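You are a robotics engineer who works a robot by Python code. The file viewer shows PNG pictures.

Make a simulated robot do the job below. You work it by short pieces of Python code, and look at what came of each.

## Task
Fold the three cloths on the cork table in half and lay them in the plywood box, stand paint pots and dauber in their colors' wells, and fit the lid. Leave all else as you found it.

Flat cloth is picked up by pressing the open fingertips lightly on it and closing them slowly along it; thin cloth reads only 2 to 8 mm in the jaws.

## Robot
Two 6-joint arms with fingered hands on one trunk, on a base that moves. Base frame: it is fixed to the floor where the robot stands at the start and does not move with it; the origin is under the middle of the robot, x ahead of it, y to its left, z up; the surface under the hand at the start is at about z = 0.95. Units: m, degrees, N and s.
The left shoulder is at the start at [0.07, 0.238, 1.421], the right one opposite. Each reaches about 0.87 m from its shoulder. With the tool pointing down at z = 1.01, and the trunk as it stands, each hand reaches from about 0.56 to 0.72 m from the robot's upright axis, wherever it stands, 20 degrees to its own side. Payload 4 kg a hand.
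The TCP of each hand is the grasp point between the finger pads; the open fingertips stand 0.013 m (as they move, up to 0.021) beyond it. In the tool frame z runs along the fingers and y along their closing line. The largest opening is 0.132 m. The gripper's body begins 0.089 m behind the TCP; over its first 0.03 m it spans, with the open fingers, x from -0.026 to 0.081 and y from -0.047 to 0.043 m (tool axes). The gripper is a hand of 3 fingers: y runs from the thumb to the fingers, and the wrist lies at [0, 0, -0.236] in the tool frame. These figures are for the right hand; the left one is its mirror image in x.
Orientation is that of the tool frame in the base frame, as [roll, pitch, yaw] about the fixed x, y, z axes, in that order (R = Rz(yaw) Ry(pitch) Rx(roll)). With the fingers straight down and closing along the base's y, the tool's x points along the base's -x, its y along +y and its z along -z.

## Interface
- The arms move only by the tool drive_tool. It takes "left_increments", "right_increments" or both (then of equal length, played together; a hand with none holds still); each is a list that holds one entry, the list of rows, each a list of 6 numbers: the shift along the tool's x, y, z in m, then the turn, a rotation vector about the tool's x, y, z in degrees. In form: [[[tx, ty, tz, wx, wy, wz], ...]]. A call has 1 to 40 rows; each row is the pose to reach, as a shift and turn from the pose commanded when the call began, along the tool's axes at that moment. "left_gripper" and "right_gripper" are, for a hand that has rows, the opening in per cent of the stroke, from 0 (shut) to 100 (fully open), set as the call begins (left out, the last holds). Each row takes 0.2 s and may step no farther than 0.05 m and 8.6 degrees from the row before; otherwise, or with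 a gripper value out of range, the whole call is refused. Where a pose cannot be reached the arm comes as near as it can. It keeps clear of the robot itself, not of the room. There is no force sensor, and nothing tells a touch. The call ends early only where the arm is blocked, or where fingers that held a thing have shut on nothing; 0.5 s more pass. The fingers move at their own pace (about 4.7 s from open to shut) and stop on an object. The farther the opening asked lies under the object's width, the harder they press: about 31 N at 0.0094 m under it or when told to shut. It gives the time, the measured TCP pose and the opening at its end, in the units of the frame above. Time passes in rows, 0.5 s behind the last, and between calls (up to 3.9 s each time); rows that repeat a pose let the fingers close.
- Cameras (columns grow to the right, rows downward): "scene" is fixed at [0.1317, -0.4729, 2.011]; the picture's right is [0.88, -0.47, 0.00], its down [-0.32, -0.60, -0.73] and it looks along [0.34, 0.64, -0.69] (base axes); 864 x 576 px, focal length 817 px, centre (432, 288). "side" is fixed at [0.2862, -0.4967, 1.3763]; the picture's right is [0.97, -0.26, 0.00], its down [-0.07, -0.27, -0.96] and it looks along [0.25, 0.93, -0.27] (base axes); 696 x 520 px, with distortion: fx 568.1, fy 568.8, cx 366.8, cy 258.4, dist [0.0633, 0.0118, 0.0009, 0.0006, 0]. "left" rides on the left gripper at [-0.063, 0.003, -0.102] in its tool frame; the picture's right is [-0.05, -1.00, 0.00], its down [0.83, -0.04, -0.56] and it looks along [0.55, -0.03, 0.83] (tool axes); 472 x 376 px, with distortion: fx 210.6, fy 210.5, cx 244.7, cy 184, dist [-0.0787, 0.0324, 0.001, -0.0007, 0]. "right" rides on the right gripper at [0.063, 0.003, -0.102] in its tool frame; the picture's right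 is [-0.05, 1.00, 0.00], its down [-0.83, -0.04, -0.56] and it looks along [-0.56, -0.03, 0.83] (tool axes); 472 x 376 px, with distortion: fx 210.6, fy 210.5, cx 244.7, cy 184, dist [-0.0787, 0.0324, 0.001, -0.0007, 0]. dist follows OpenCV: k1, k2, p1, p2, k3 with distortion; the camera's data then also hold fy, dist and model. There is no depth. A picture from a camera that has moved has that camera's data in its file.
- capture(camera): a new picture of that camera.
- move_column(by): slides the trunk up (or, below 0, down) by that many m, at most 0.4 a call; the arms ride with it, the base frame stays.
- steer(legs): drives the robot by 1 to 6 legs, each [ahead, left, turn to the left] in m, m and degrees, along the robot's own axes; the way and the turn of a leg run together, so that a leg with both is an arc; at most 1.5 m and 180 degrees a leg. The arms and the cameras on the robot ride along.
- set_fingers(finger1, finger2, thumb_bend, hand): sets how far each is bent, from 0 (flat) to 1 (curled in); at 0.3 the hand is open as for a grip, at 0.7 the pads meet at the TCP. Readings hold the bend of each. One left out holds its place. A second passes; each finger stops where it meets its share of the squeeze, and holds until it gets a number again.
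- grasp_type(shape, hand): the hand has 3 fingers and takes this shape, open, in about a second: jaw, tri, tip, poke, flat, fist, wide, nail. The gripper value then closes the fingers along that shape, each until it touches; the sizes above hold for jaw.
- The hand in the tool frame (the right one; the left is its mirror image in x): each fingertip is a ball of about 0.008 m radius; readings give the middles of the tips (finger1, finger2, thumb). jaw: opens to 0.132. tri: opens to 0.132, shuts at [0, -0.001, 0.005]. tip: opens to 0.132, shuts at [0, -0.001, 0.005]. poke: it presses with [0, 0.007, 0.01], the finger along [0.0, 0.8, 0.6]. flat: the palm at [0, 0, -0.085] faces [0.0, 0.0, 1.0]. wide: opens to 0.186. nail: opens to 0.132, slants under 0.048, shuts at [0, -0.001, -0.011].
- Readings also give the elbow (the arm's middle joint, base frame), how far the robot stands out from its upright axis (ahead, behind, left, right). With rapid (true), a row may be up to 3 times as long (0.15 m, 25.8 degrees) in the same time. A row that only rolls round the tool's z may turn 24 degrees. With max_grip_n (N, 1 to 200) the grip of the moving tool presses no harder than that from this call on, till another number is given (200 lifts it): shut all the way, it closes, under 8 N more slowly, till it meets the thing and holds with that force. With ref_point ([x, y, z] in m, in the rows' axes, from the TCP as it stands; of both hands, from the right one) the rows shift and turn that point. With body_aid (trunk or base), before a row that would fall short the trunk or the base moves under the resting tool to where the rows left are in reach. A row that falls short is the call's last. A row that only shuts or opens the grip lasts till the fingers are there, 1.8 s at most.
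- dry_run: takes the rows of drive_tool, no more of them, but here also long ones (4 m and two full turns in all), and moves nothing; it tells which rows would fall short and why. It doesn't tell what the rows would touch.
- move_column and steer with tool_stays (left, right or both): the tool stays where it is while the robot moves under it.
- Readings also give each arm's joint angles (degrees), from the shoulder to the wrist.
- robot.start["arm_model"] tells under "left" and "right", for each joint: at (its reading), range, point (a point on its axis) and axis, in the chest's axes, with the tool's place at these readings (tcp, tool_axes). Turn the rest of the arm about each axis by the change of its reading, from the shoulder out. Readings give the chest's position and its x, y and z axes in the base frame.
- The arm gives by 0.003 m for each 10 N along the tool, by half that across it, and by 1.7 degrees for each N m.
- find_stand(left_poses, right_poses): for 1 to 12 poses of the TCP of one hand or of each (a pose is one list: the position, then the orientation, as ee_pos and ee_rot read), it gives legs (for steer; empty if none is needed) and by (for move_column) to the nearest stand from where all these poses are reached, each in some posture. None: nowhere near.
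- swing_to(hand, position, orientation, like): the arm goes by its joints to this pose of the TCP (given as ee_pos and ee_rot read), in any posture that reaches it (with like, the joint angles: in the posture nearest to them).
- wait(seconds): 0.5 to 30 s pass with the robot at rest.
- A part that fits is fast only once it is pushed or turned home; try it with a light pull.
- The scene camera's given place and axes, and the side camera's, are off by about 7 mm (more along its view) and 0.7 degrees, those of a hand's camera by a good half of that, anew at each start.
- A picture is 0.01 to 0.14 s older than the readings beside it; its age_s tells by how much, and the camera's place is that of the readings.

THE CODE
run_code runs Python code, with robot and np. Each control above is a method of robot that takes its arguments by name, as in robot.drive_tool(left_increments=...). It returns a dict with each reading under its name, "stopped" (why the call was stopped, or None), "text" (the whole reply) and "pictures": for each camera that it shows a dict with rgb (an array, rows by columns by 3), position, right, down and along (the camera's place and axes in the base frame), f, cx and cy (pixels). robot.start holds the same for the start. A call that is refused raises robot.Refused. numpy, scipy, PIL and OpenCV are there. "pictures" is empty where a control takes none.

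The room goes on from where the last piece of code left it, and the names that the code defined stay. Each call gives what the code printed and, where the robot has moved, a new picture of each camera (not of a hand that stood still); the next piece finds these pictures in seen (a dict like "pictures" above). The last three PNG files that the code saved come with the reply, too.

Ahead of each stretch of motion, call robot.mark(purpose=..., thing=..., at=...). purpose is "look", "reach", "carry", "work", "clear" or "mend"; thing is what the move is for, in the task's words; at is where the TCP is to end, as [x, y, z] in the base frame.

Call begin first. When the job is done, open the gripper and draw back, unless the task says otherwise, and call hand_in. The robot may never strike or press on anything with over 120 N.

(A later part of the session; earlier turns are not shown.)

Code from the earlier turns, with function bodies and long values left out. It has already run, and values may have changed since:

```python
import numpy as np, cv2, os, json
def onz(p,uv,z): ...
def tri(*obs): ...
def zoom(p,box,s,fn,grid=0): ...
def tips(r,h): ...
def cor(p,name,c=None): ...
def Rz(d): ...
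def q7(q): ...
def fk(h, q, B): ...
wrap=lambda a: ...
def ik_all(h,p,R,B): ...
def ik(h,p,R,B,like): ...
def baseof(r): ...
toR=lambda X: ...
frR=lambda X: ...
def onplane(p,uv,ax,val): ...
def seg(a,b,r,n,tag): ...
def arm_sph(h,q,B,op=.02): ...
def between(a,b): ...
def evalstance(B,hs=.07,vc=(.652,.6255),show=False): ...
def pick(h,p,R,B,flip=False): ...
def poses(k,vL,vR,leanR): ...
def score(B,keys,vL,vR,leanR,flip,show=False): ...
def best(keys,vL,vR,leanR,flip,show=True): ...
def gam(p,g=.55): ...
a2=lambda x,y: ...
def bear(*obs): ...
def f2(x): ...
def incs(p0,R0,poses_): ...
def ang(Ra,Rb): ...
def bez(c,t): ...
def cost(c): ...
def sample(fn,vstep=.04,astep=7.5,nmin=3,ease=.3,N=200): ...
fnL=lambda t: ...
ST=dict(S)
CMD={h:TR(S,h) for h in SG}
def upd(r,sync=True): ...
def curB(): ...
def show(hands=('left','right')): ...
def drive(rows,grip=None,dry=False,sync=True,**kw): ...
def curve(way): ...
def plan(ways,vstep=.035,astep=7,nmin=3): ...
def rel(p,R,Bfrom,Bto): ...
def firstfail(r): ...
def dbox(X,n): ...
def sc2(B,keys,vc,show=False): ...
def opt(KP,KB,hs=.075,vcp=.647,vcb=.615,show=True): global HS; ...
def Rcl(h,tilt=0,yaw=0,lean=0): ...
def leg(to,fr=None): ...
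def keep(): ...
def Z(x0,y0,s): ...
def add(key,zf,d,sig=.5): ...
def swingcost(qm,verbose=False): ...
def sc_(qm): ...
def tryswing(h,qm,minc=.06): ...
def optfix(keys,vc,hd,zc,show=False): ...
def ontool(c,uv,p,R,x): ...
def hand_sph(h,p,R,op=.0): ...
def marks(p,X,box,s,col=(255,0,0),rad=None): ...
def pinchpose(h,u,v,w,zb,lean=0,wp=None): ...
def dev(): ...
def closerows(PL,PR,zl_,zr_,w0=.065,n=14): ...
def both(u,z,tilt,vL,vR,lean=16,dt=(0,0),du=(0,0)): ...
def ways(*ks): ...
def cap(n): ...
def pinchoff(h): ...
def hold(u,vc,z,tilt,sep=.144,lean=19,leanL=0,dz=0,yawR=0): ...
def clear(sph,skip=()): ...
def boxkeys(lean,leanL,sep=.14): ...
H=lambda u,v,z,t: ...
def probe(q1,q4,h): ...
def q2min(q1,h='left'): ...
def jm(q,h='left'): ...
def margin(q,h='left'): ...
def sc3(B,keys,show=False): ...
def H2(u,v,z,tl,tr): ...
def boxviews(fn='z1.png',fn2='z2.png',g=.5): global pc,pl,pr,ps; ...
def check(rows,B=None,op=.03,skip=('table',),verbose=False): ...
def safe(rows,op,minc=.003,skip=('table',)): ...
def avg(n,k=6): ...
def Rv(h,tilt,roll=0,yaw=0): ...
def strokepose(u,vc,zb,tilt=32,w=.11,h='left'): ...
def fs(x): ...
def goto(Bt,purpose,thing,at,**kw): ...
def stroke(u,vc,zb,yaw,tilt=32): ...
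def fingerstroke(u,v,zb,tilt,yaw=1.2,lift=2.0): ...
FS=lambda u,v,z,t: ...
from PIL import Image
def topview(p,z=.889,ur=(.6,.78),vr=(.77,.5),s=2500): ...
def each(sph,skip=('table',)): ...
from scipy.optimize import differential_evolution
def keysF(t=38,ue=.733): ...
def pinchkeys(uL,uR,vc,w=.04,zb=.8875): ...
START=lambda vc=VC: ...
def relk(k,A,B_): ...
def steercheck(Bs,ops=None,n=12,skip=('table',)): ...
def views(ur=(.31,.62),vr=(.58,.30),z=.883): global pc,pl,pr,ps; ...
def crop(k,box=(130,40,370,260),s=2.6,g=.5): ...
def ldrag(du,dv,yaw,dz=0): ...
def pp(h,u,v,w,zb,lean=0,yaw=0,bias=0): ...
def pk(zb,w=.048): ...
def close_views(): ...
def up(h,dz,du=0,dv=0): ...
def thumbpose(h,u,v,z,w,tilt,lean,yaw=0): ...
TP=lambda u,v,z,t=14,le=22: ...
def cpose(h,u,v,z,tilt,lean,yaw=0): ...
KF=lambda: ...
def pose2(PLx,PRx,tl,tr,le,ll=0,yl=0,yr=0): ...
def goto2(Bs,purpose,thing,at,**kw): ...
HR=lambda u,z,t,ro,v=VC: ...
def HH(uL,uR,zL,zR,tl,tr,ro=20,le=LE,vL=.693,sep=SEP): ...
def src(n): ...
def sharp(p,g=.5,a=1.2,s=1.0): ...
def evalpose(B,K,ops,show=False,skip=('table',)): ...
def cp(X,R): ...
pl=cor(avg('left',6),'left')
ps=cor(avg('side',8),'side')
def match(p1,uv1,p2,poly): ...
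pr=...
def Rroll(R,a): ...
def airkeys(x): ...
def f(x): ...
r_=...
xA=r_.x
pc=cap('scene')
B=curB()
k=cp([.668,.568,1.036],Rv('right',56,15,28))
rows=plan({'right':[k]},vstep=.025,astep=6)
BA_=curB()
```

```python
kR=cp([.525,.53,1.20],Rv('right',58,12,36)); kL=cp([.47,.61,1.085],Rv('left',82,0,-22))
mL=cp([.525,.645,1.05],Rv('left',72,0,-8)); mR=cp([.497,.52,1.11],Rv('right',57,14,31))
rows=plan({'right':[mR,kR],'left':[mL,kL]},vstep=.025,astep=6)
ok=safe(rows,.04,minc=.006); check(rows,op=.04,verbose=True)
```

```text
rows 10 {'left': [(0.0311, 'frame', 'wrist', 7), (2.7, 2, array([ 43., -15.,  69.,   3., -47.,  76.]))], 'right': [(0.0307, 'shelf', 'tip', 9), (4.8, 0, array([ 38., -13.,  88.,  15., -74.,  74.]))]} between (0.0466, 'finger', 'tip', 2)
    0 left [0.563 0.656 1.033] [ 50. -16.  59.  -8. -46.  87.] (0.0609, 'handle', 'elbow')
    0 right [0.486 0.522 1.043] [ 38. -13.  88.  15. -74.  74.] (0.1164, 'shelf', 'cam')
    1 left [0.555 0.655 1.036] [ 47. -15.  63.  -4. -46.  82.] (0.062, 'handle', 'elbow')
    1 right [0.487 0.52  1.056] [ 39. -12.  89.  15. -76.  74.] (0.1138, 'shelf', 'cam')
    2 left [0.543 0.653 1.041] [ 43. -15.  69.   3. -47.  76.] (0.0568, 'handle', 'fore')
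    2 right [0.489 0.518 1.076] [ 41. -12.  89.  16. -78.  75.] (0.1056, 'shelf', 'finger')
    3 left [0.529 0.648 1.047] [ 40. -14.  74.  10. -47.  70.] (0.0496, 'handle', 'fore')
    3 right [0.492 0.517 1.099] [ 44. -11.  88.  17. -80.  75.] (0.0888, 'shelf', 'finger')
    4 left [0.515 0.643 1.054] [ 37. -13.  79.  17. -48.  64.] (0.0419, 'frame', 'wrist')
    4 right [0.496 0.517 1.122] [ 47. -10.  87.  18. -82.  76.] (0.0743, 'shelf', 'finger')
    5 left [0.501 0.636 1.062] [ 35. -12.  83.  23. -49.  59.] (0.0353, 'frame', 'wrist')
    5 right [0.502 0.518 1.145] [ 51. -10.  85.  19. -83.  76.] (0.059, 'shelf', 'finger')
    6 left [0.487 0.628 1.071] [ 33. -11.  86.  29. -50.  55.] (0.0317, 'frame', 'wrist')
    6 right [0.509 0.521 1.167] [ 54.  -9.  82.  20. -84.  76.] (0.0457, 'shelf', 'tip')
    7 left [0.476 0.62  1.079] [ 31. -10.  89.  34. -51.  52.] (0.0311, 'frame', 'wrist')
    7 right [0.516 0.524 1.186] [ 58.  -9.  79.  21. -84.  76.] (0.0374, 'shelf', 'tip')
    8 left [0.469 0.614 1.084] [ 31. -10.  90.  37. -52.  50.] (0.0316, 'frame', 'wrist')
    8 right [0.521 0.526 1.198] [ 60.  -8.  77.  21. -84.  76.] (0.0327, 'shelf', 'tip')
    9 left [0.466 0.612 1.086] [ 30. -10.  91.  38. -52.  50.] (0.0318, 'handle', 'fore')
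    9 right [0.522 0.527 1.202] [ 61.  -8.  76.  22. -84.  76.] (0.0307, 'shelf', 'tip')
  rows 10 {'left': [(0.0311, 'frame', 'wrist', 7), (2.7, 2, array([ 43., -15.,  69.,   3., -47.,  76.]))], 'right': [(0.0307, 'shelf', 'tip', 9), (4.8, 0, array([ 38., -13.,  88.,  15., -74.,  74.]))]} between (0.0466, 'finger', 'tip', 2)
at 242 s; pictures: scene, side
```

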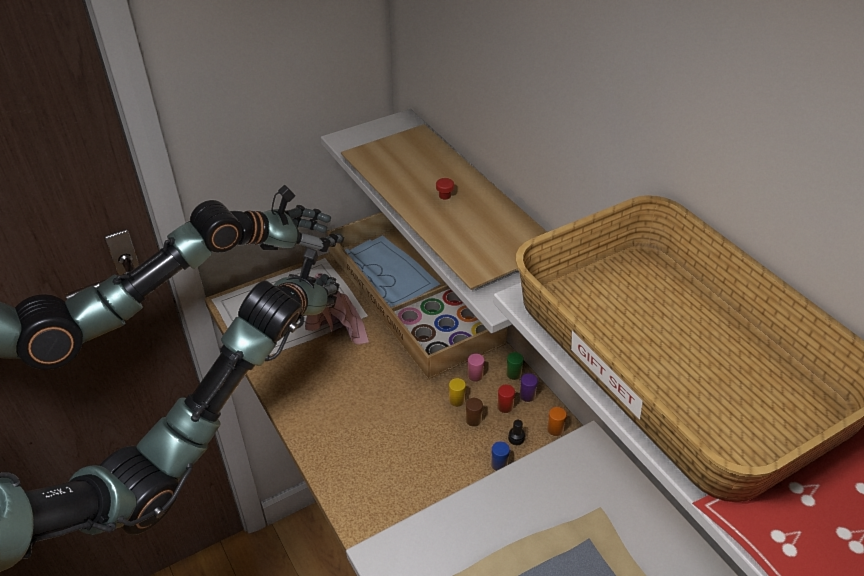

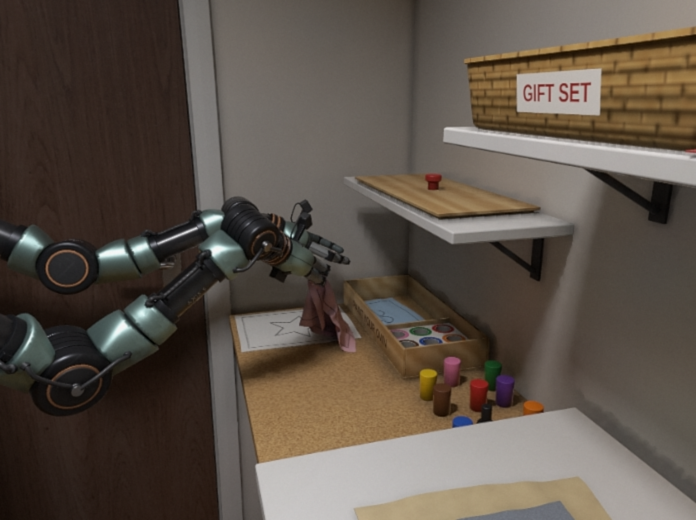

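```python
robot.mark(purpose='mend',thing='pink cloth',at=[float(v) for v in kL[0]])
drive(rows,grip={'left':.045}); show()
def airviews(sb=(290,170,400,340),cb=(280,190,400,340)):
    global ps,pc,pl,pr
    ps=cor(avg('side',6),'side'); pc=cor(avg('scene',6),'scene'); pl=cor(avg('left',4),'left'); pr=cor(avg('right',4),'right')
    zoom(sharp(ps,.5,.8),sb,900/(sb[3]-sb[1]),'z1.png',10); zoom(sharp(pc,.5,.8),cb,900/(cb[3]-cb[1]),'z2.png',10)
    a_,b_=np.array(Image.open('z1.png')),np.array(Image.open('z2.png')); hh=min(len(a_),len(b_))
    Image.fromarray(np.hstack([a_[:hh],b_[:hh]])).save('z1.png')
    zoom(gam(pl,.5),(0,0,472,376),2.8,'z2.png',20); zoom(gam(pr,.5),(0,0,472,376),2.8,'z3.png',20)
airviews()
```

```text
t 244.6 stopped None base [-0.2529, 0.3826, 16.9] chest [-0.2475  0.3821 16.9363  1.2396]
  left room [0.4647 0.6115 1.0863] z-axis [ 0.919 -0.37  -0.137] y-axis [ 0.373  0.928 -0.001] open 0.0447 q [ 30.4 -10.1  90.7  38.1 -52.3  49.8] tips [[-0.0123, 0.0302, 0.0052], [0.0125, 0.0304, 0.005], [0.0003, -0.0316, 0.0039]]
  right room [0.522  0.5264 1.2025] z-axis [ 0.547  0.655 -0.521] y-axis [ 0.717 -0.688 -0.111] open 0.0 q [ 61.7  -8.2  75.6  21.7 -83.9  75.9] tips [[0.0118, 0.0014, 0.0052], [-0.0126, 0.0031, 0.0056], [-0.0002, -0.0059, 0.0035]]
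at 246 s; pictures: scene, right, left, side, z1.png, z2.png, z3.png
```

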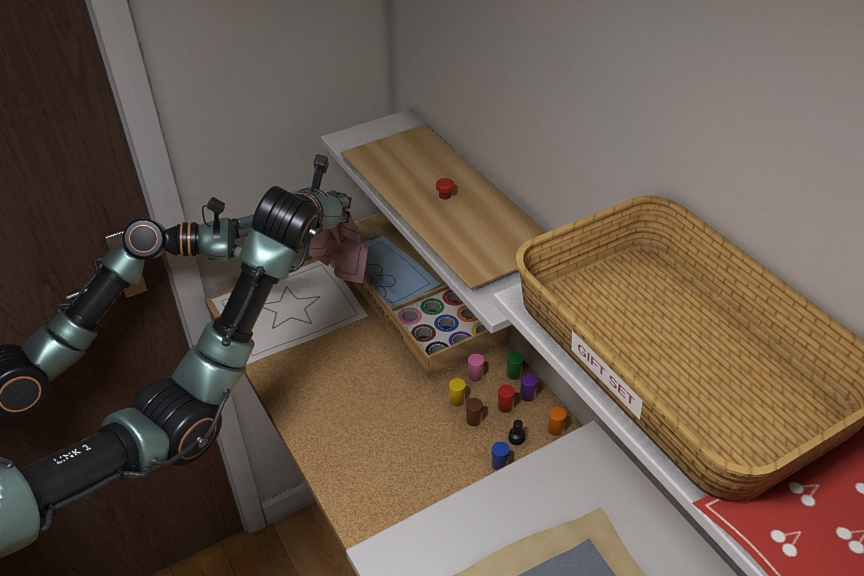

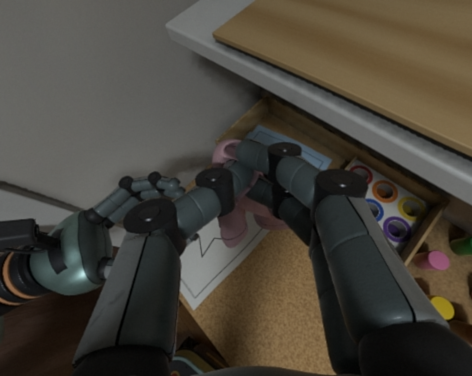

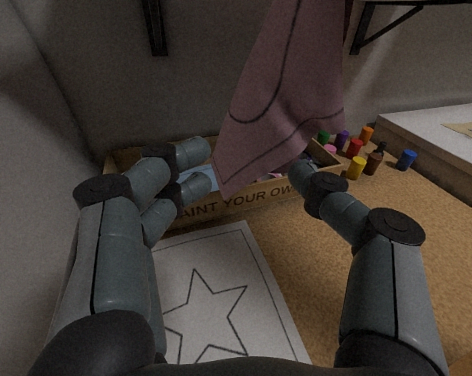

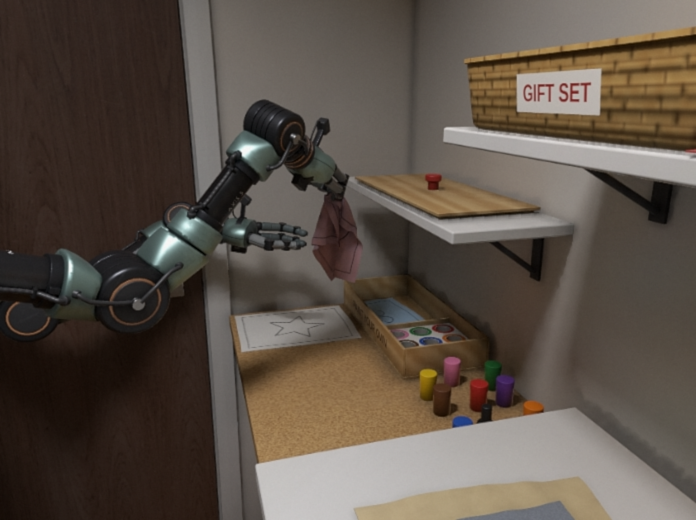

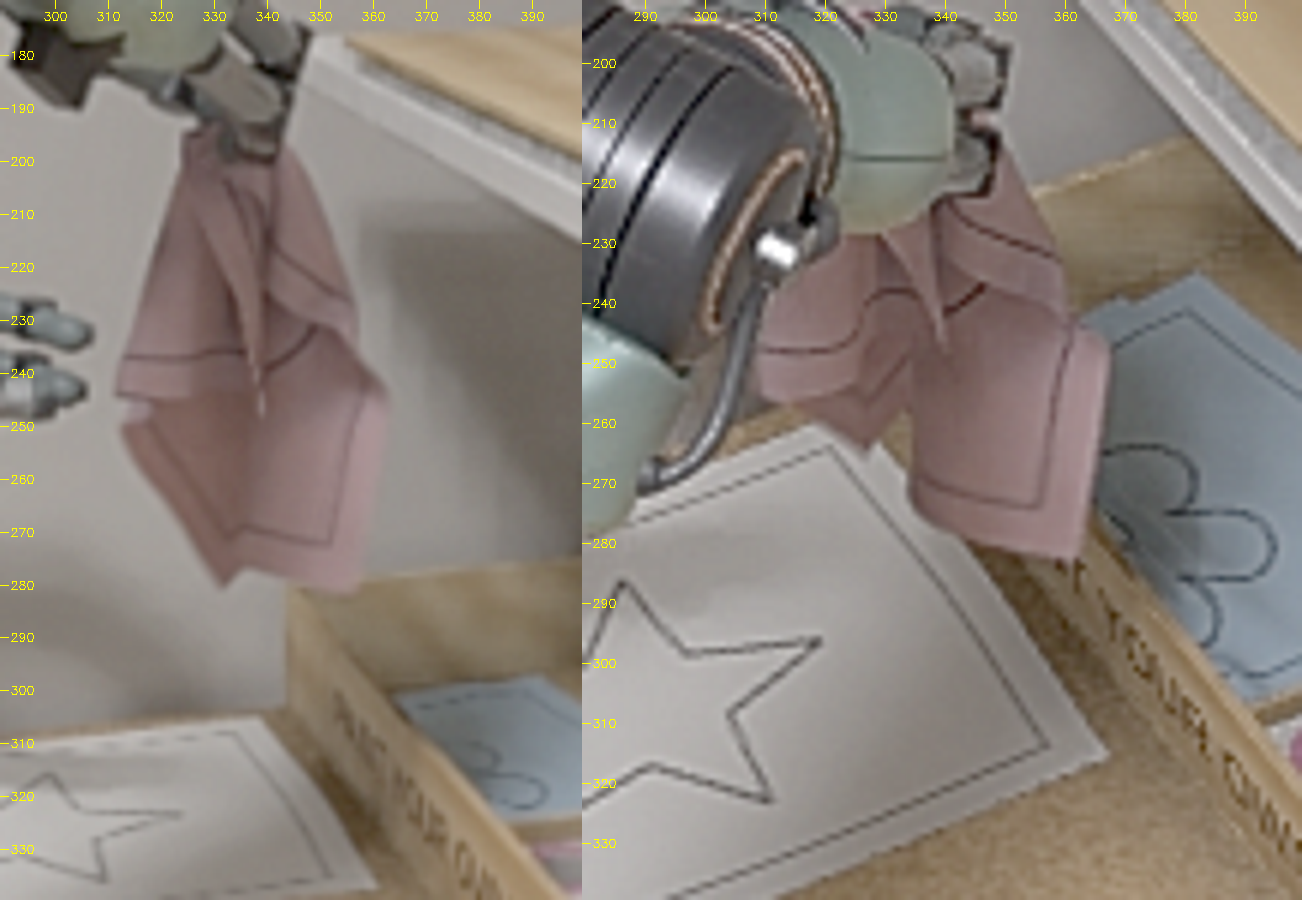

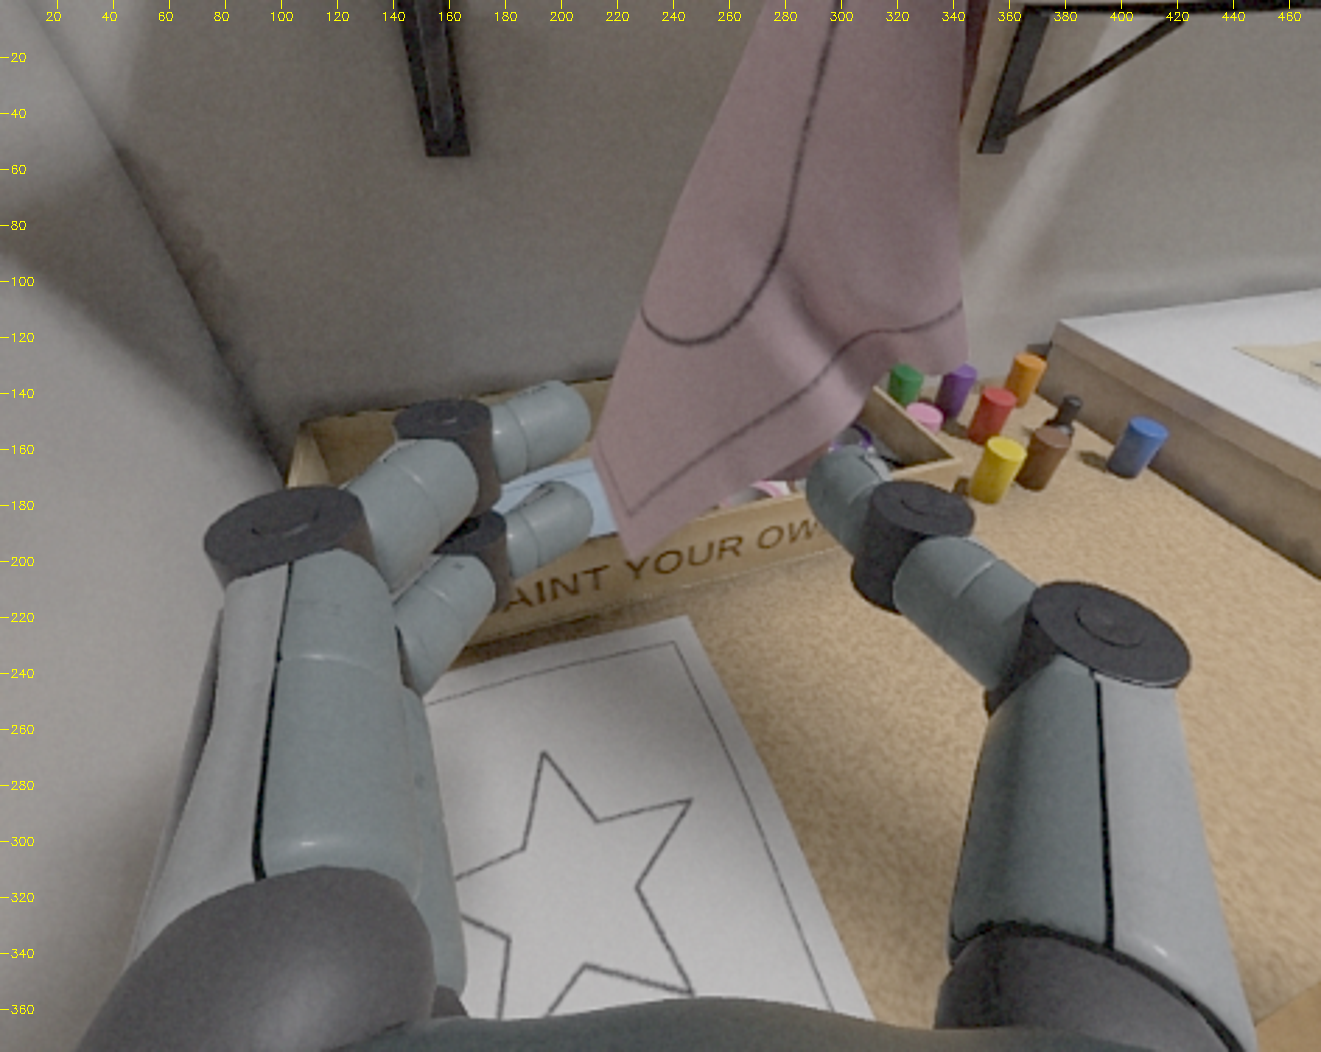

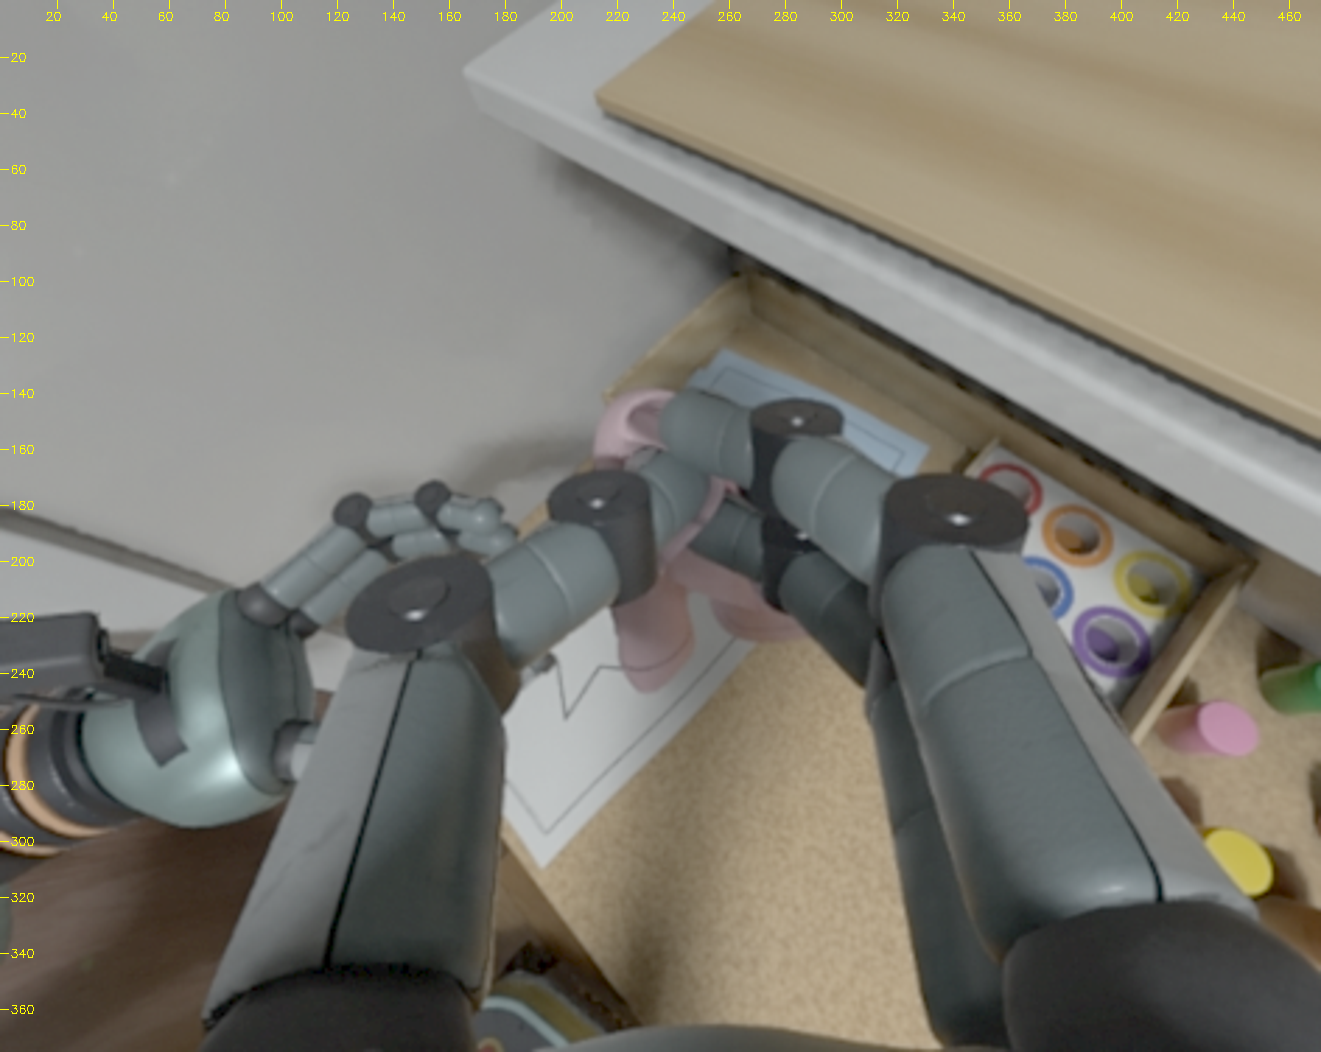

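```python
def T3(*obs):
    X,e=tri(*[(p,np.array(uv,float)) for p,uv in obs]); return toR(X).round(4),np.abs(e).max()
Pp=toR(tips(ST,'right').mean(0)); print('pinch',Pp)
for n,obs in {'C1':[(ps,(332,280.5)),(pc,(326,264.5)),(pl,(225,199))],'C2':[(ps,(356,281)),(pc,(361.5,283))],'C3':[(ps,(338.5,247)),(pc,(339,247))],
  'flute front':[(ps,(311,244)),(pc,(309,256))],'flute right':[(ps,(363,243)),(pc,(367,247))],'C1 border':[(ps,(333,271)),(pc,(326,257)),(pl,(224,184))],'kink':[(ps,(312,251)),(pl,(296,160))],'B edge fold':[(ps,(336,277)),(pc,(334,276))]}.items():
    X,e=T3(*obs); print(n,X,e,'dist',np.linalg.norm(X-Pp).round(3))
ps=cor(avg('side',16),'side'); pc=cor(avg('scene',16),'scene')
zoom(sharp(ps,.45,1.0),(300,185,375,290),10,'z1.png',10); zoom(sharp(pc,.45,1.0),(300,205,375,290),12,'z2.png',10)
```

```text
pinch [0.5241 0.5297 1.1998]
C1 [0.533  0.6067 0.9976] 1.0 dist 0.217
C2 [0.5551 0.5004 1.0271] 1.2 dist 0.178
C3 [0.5346 0.544  1.0866] 0.2 dist 0.115
flute front [0.4763 0.5356 1.0988] 0.6 dist 0.112
flute right [0.5709 0.5024 1.102 ] 0.7 dist 0.112
C1 border [0.535  0.6064 1.0175] 1.2 dist 0.198
kink [0.4842 0.5659 1.0753] 1.9 dist 0.136
B edge fold [0.5247 0.546  1.0235] 2.1 dist 0.177
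at 247 s; pictures: z1.png, z2.png
```

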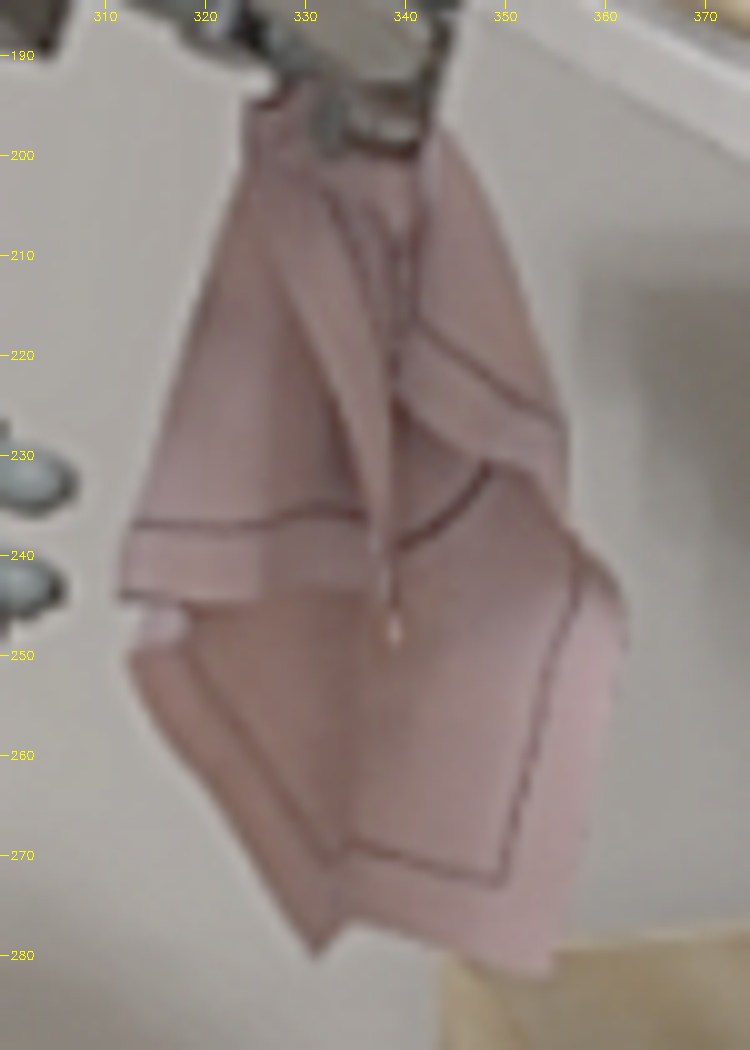

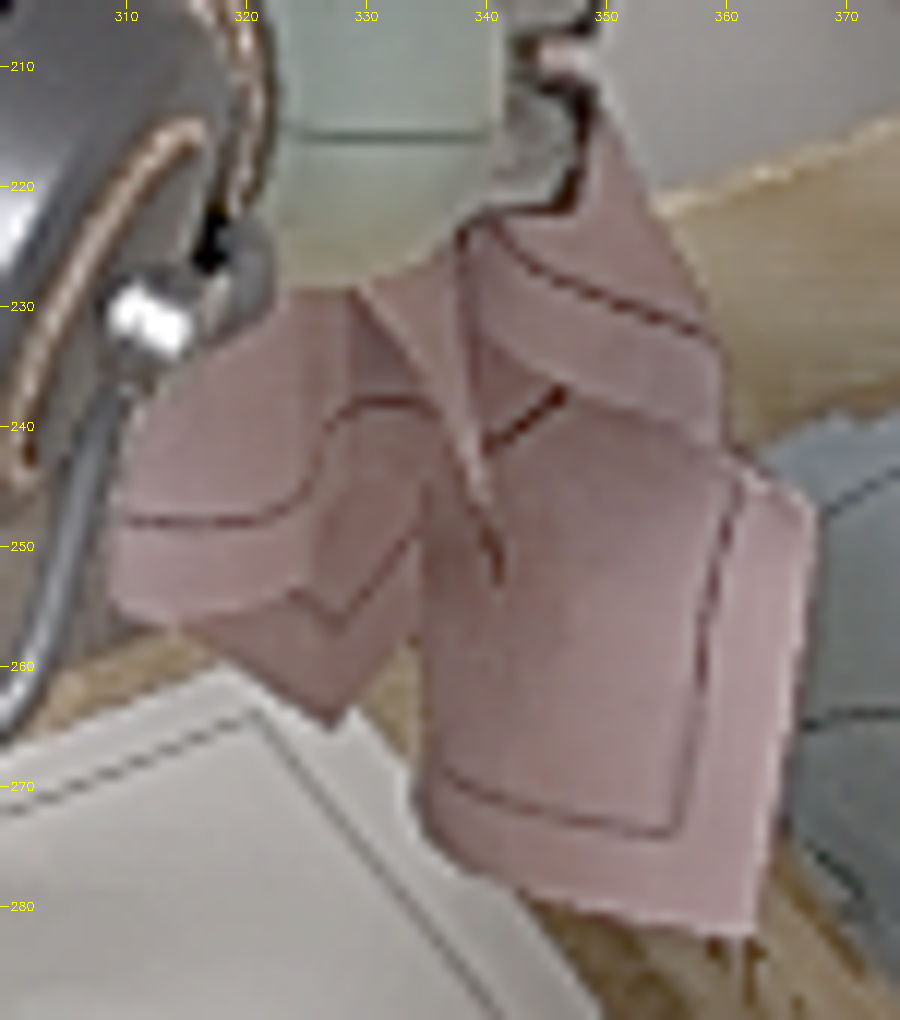

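```python
pl=cor(avg('left',8),'left'); zoom(sharp(pl,.5,.6),(180,110,320,215),9,'z1.png',10)
Xb,_=T3((ps,(332.6,270.6)),(pc,(327.3,256.2)),(pl,(224,184))); print('border corner',Xb,_)
print(match(ps,(325,260.5),pl,[(224,184),(245,166),(265,153),(285,140),(300,127)]))
print(match(ps,(318.5,250),pl,[(224,184),(245,166),(265,153),(285,140),(300,127)]))
print(match(pc,(333.3,249.3),pl,[(224,184),(214,163),(209,150)]))
print(match(pc,(333,255),pl,[(225,199),(211,163),(206,150)]))
```

```text
border corner [0.5356 0.6063 1.0182] 1.2
(np.float64(0.0), array([0.5181, 0.5953, 1.0457]), array([241., 170.]))
(np.float64(0.0), array([0.5014, 0.5797, 1.0736]), array([268., 151.]))
(np.float64(0.4), array([0.5499, 0.6094, 1.0267]), array([217., 169.]))
(np.float64(0.0), array([0.5482, 0.6096, 1.0136]), array([217., 179.]))
at 247 s; pictures: z1.png
```

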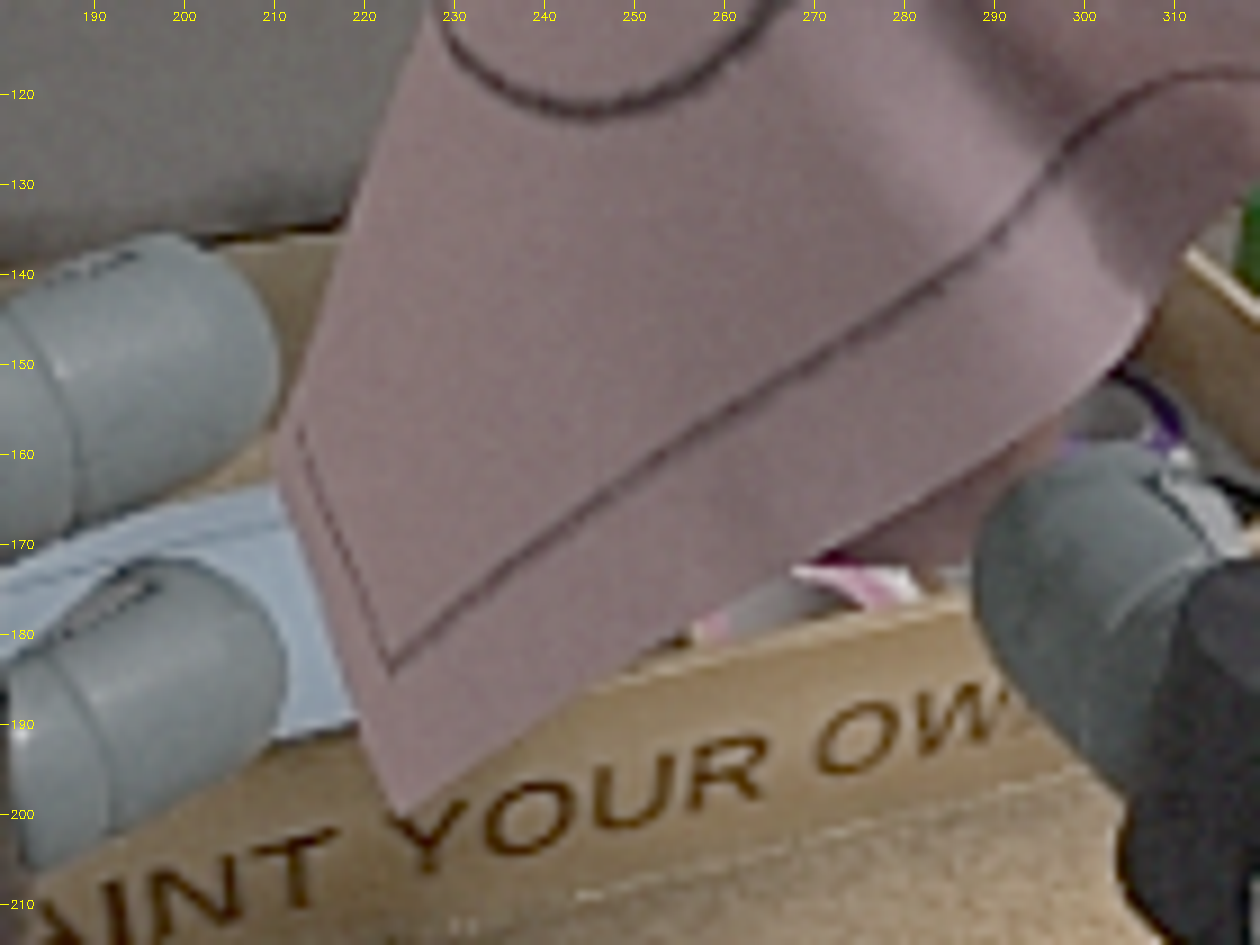

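```python
B=curB(); RC=Rv('left',74,0,-8); XC=np.array([.535,.607,1.017]); kC=cp(XC,RC)
mC=cp(XC-.05*toR(RC[:,2])+[0,0,-.002],Rv('left',77,0,-13))
rows=plan({'left':[mC,kC]},vstep=.02,astep=5)
if safe(rows,.045,minc=.006):
    robot.mark(purpose='mend',thing='pink cloth',at=[float(v) for v in kC[0]])
    drive(rows); show(('left',)); airviews((270,220,380,310),(260,210,380,310))
```

```text
rows 9 {'left': [(0.0329, 'handle', 'wrist', 3), (-2.0, 5, array([ 31., -16.,  80.,  17., -42.,  59.]))]} between (0.1168, 'cam', 'tip', 8)
DRY left hand would fall short: row 4, 5, 6, 7, 8, 9 (row 4: the arm would meet the robot's body; short by 0.007 m and 1.0 degrees; the last pose is in reach with the trunk moved by -0.2 m; with body_aid the robot looks for a place from which the rows are in reach)
left fingertips at the last pose, as now bent (base frame): [[0.516, 0.659, 1.028], [0.51, 0.659, 1.005], [0.506, 0.598, 1.017]]
at 247 s; pictures: scene, side
```

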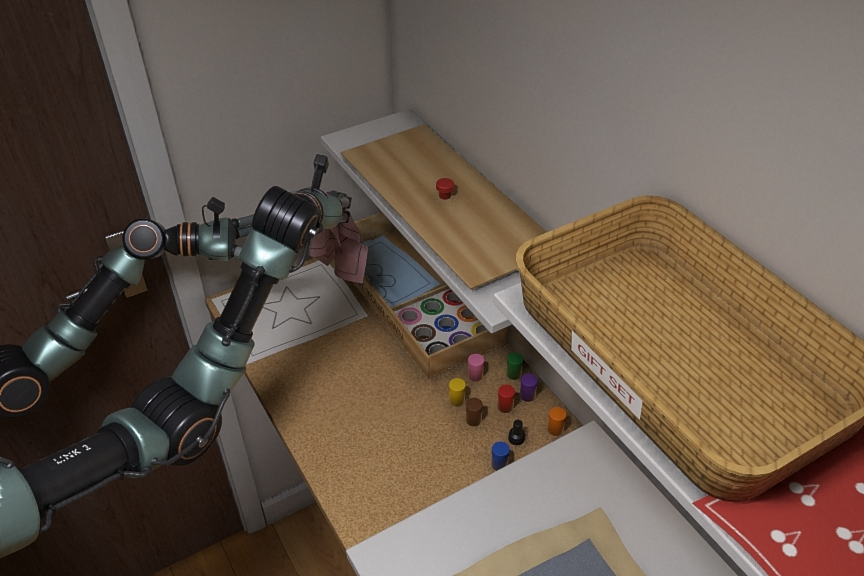

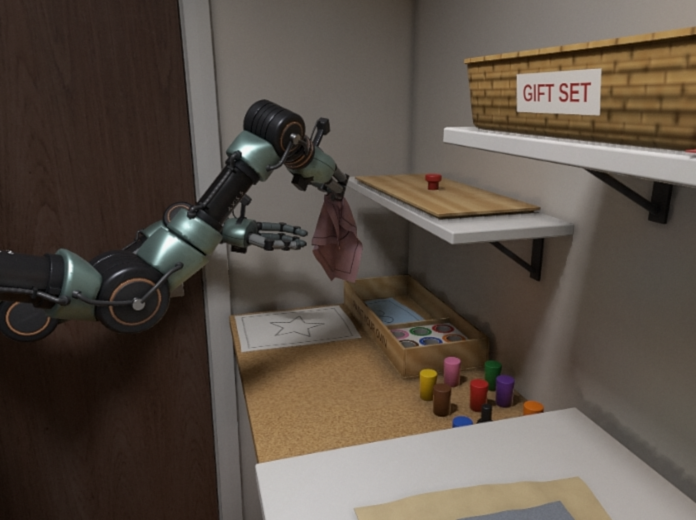

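```python
RC=Rv('left',72,0,-17); kC=cp(XC,RC)
mC=cp(XC-.05*toR(RC[:,2])+[0,0,-.002],Rv('left',75,0,-20))
rows=plan({'left':[mC,kC]},vstep=.02,astep=5)
if safe(rows,.045,minc=.006):
    robot.mark(purpose='mend',thing='pink cloth',at=[float(v) for v in kC[0]])
    drive(rows); show(('left',)); airviews((270,220,380,310),(260,210,380,310))
```

```text
rows 9 {'left': [(0.0218, 'handle', 'fore', 3), (3.8, 8, array([ 40., -13.,  68.,  27., -45.,  53.]))]} between (0.1198, 'cam', 'tip', 8)
t 248.7 stopped None base [-0.2529, 0.3826, 16.9] chest [-0.2472  0.3821 16.9363  1.2397]
  left room [0.5313 0.6079 1.018 ] z-axis [ 0.909 -0.277 -0.312] y-axis [0.293 0.956 0.005] open 0.0447 q [ 40.2 -12.8  68.2  26.5 -45.   53. ] tips [[-0.0123, 0.0302, 0.0052], [0.0125, 0.0304, 0.005], [0.0003, -0.0316, 0.0039]]
at 249 s; pictures: scene, left, side, z2.png, z3.png
```

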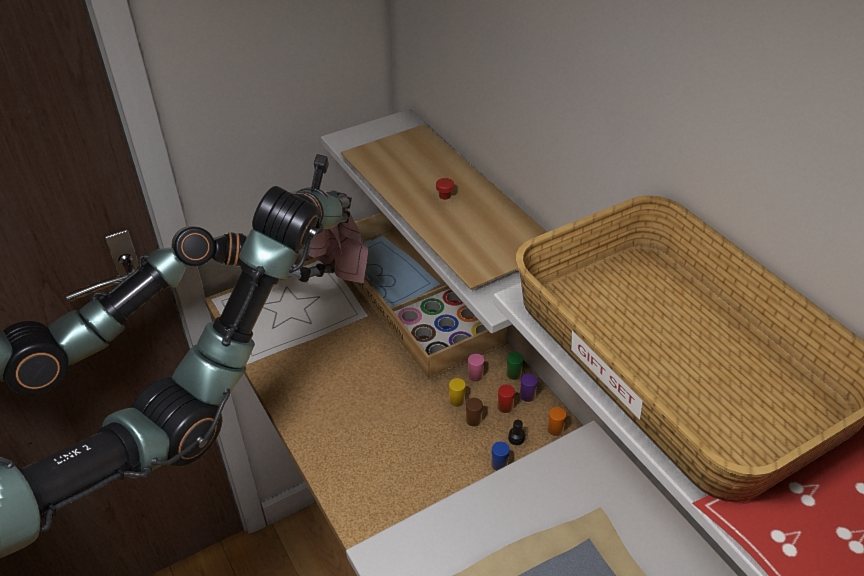

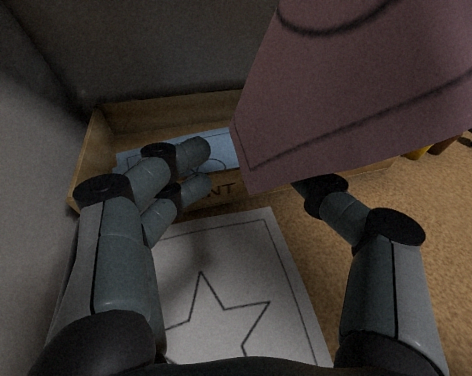

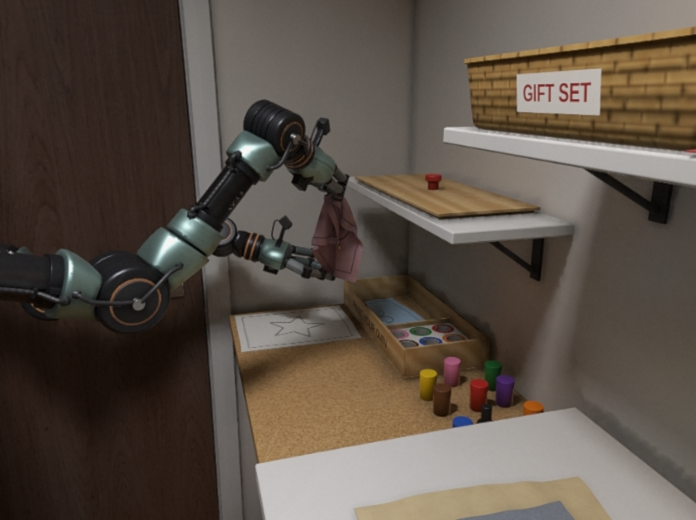

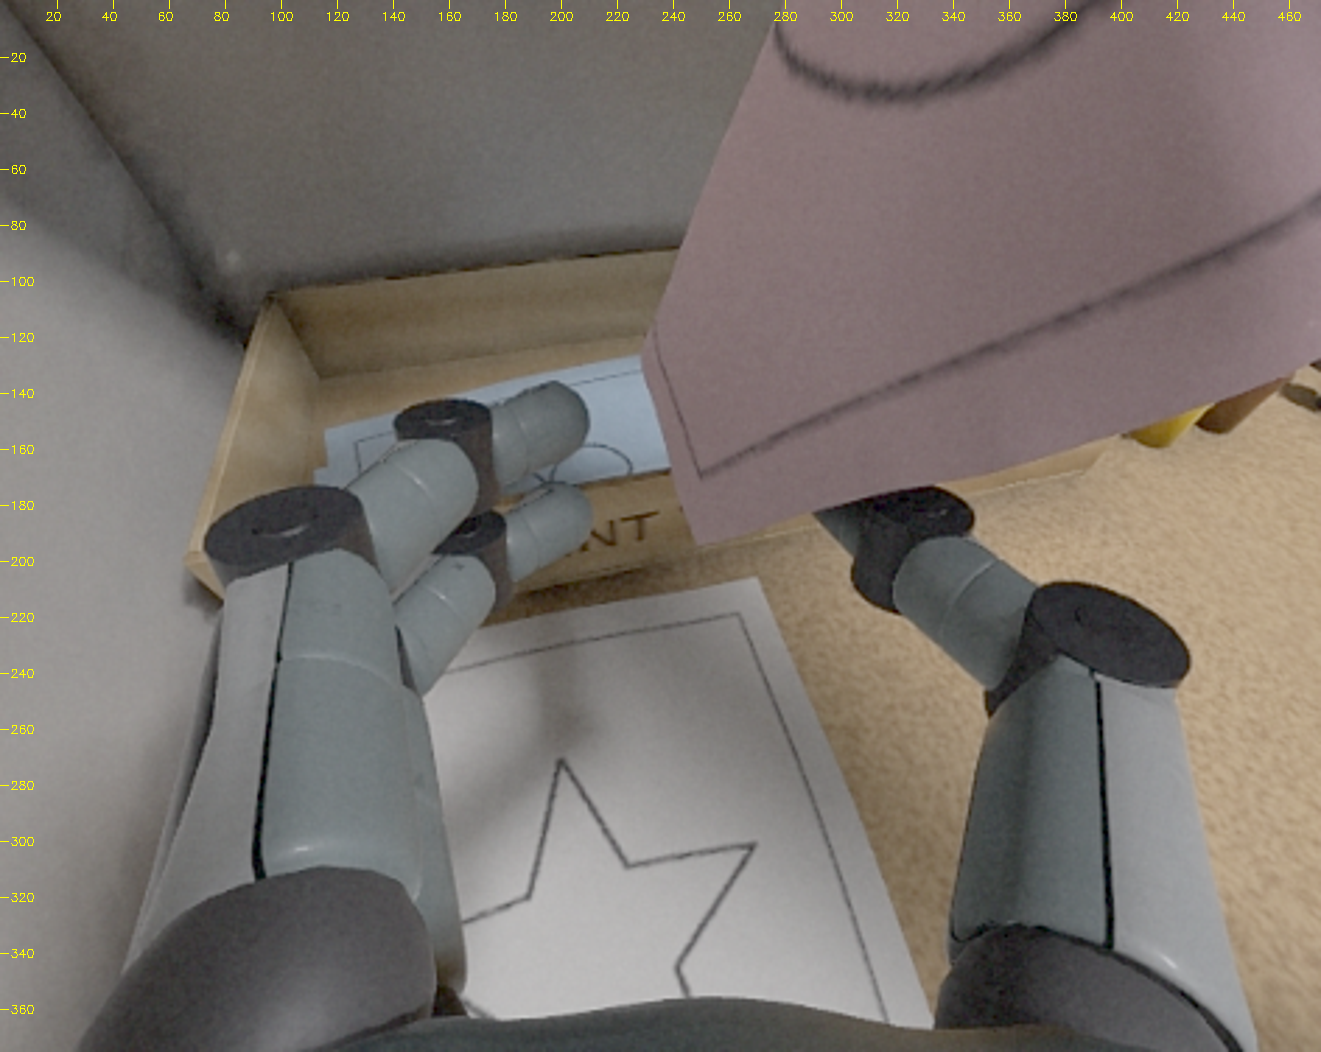

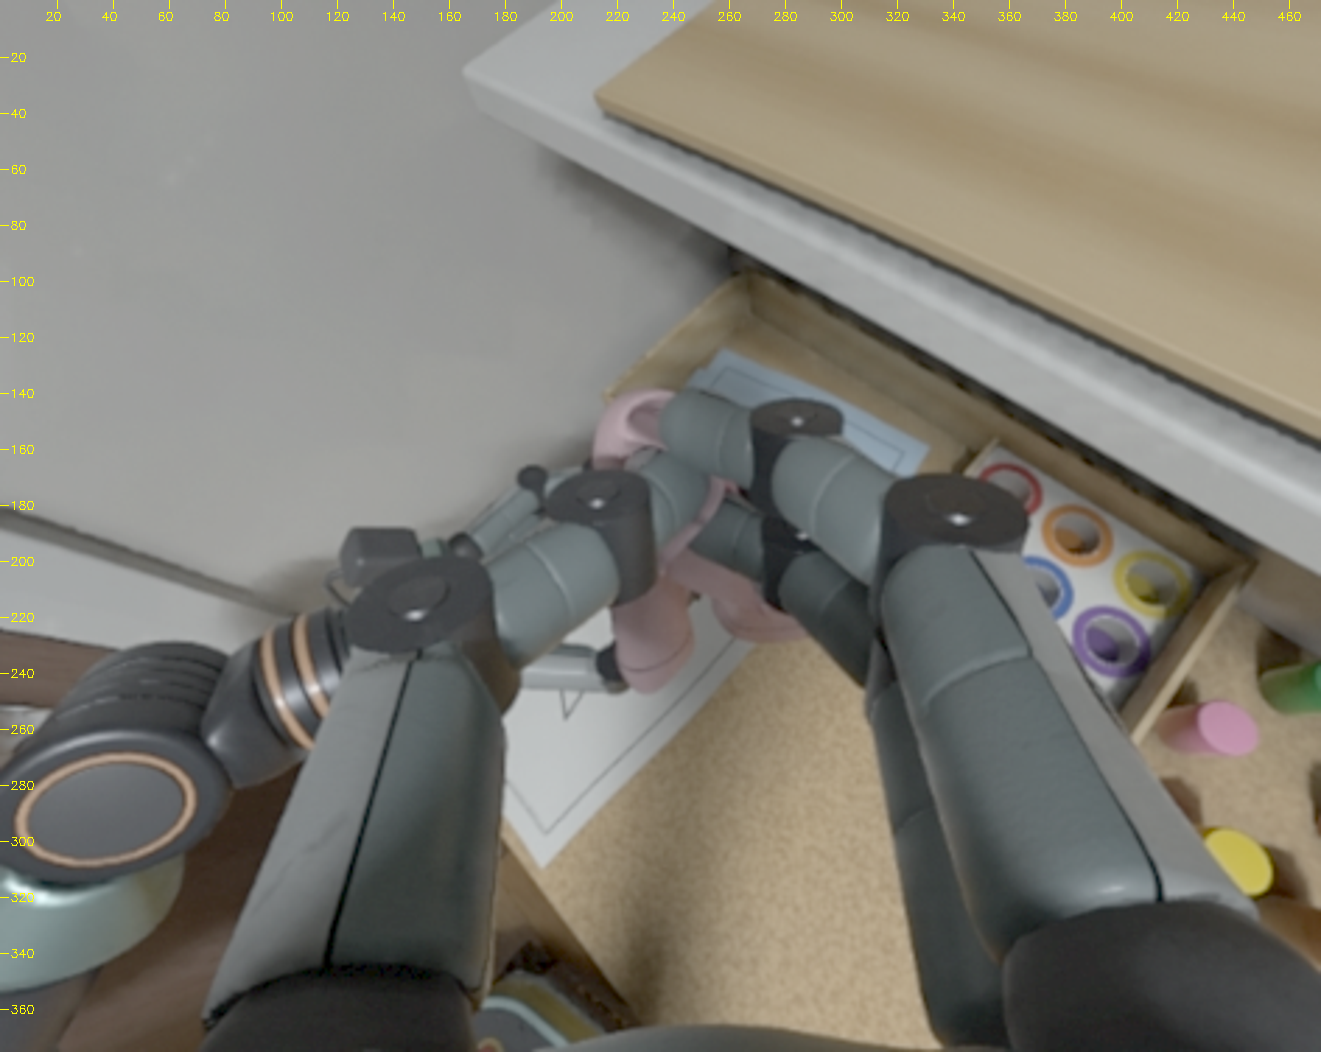

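```python
robot.mark(purpose='mend',thing='pink cloth',at=[float(v) for v in CMD['left'][0]])
drive({'left':[CMD['left']]},grip={'left':0}); show(('left',))
pl=cor(avg('left',6),'left'); zoom(sharp(pl,.5,.6),(160,90,360,240),6,'z1.png',10)
```

```text
t 251.5 stopped None base [-0.2529, 0.3826, 16.9] chest [-0.2472  0.382  16.9292  1.2396]
  left room [0.5311 0.6076 1.0176] z-axis [ 0.909 -0.277 -0.311] y-axis [0.293 0.956 0.005] open 0.0 q [ 40.1 -12.8  68.3  26.5 -45.   53. ] tips [[-0.0111, 0.0021, 0.0055], [0.0122, 0.0018, 0.0053], [0.0, -0.0019, 0.0036]]
at 252 s; pictures: scene, left, side, z1.png
```

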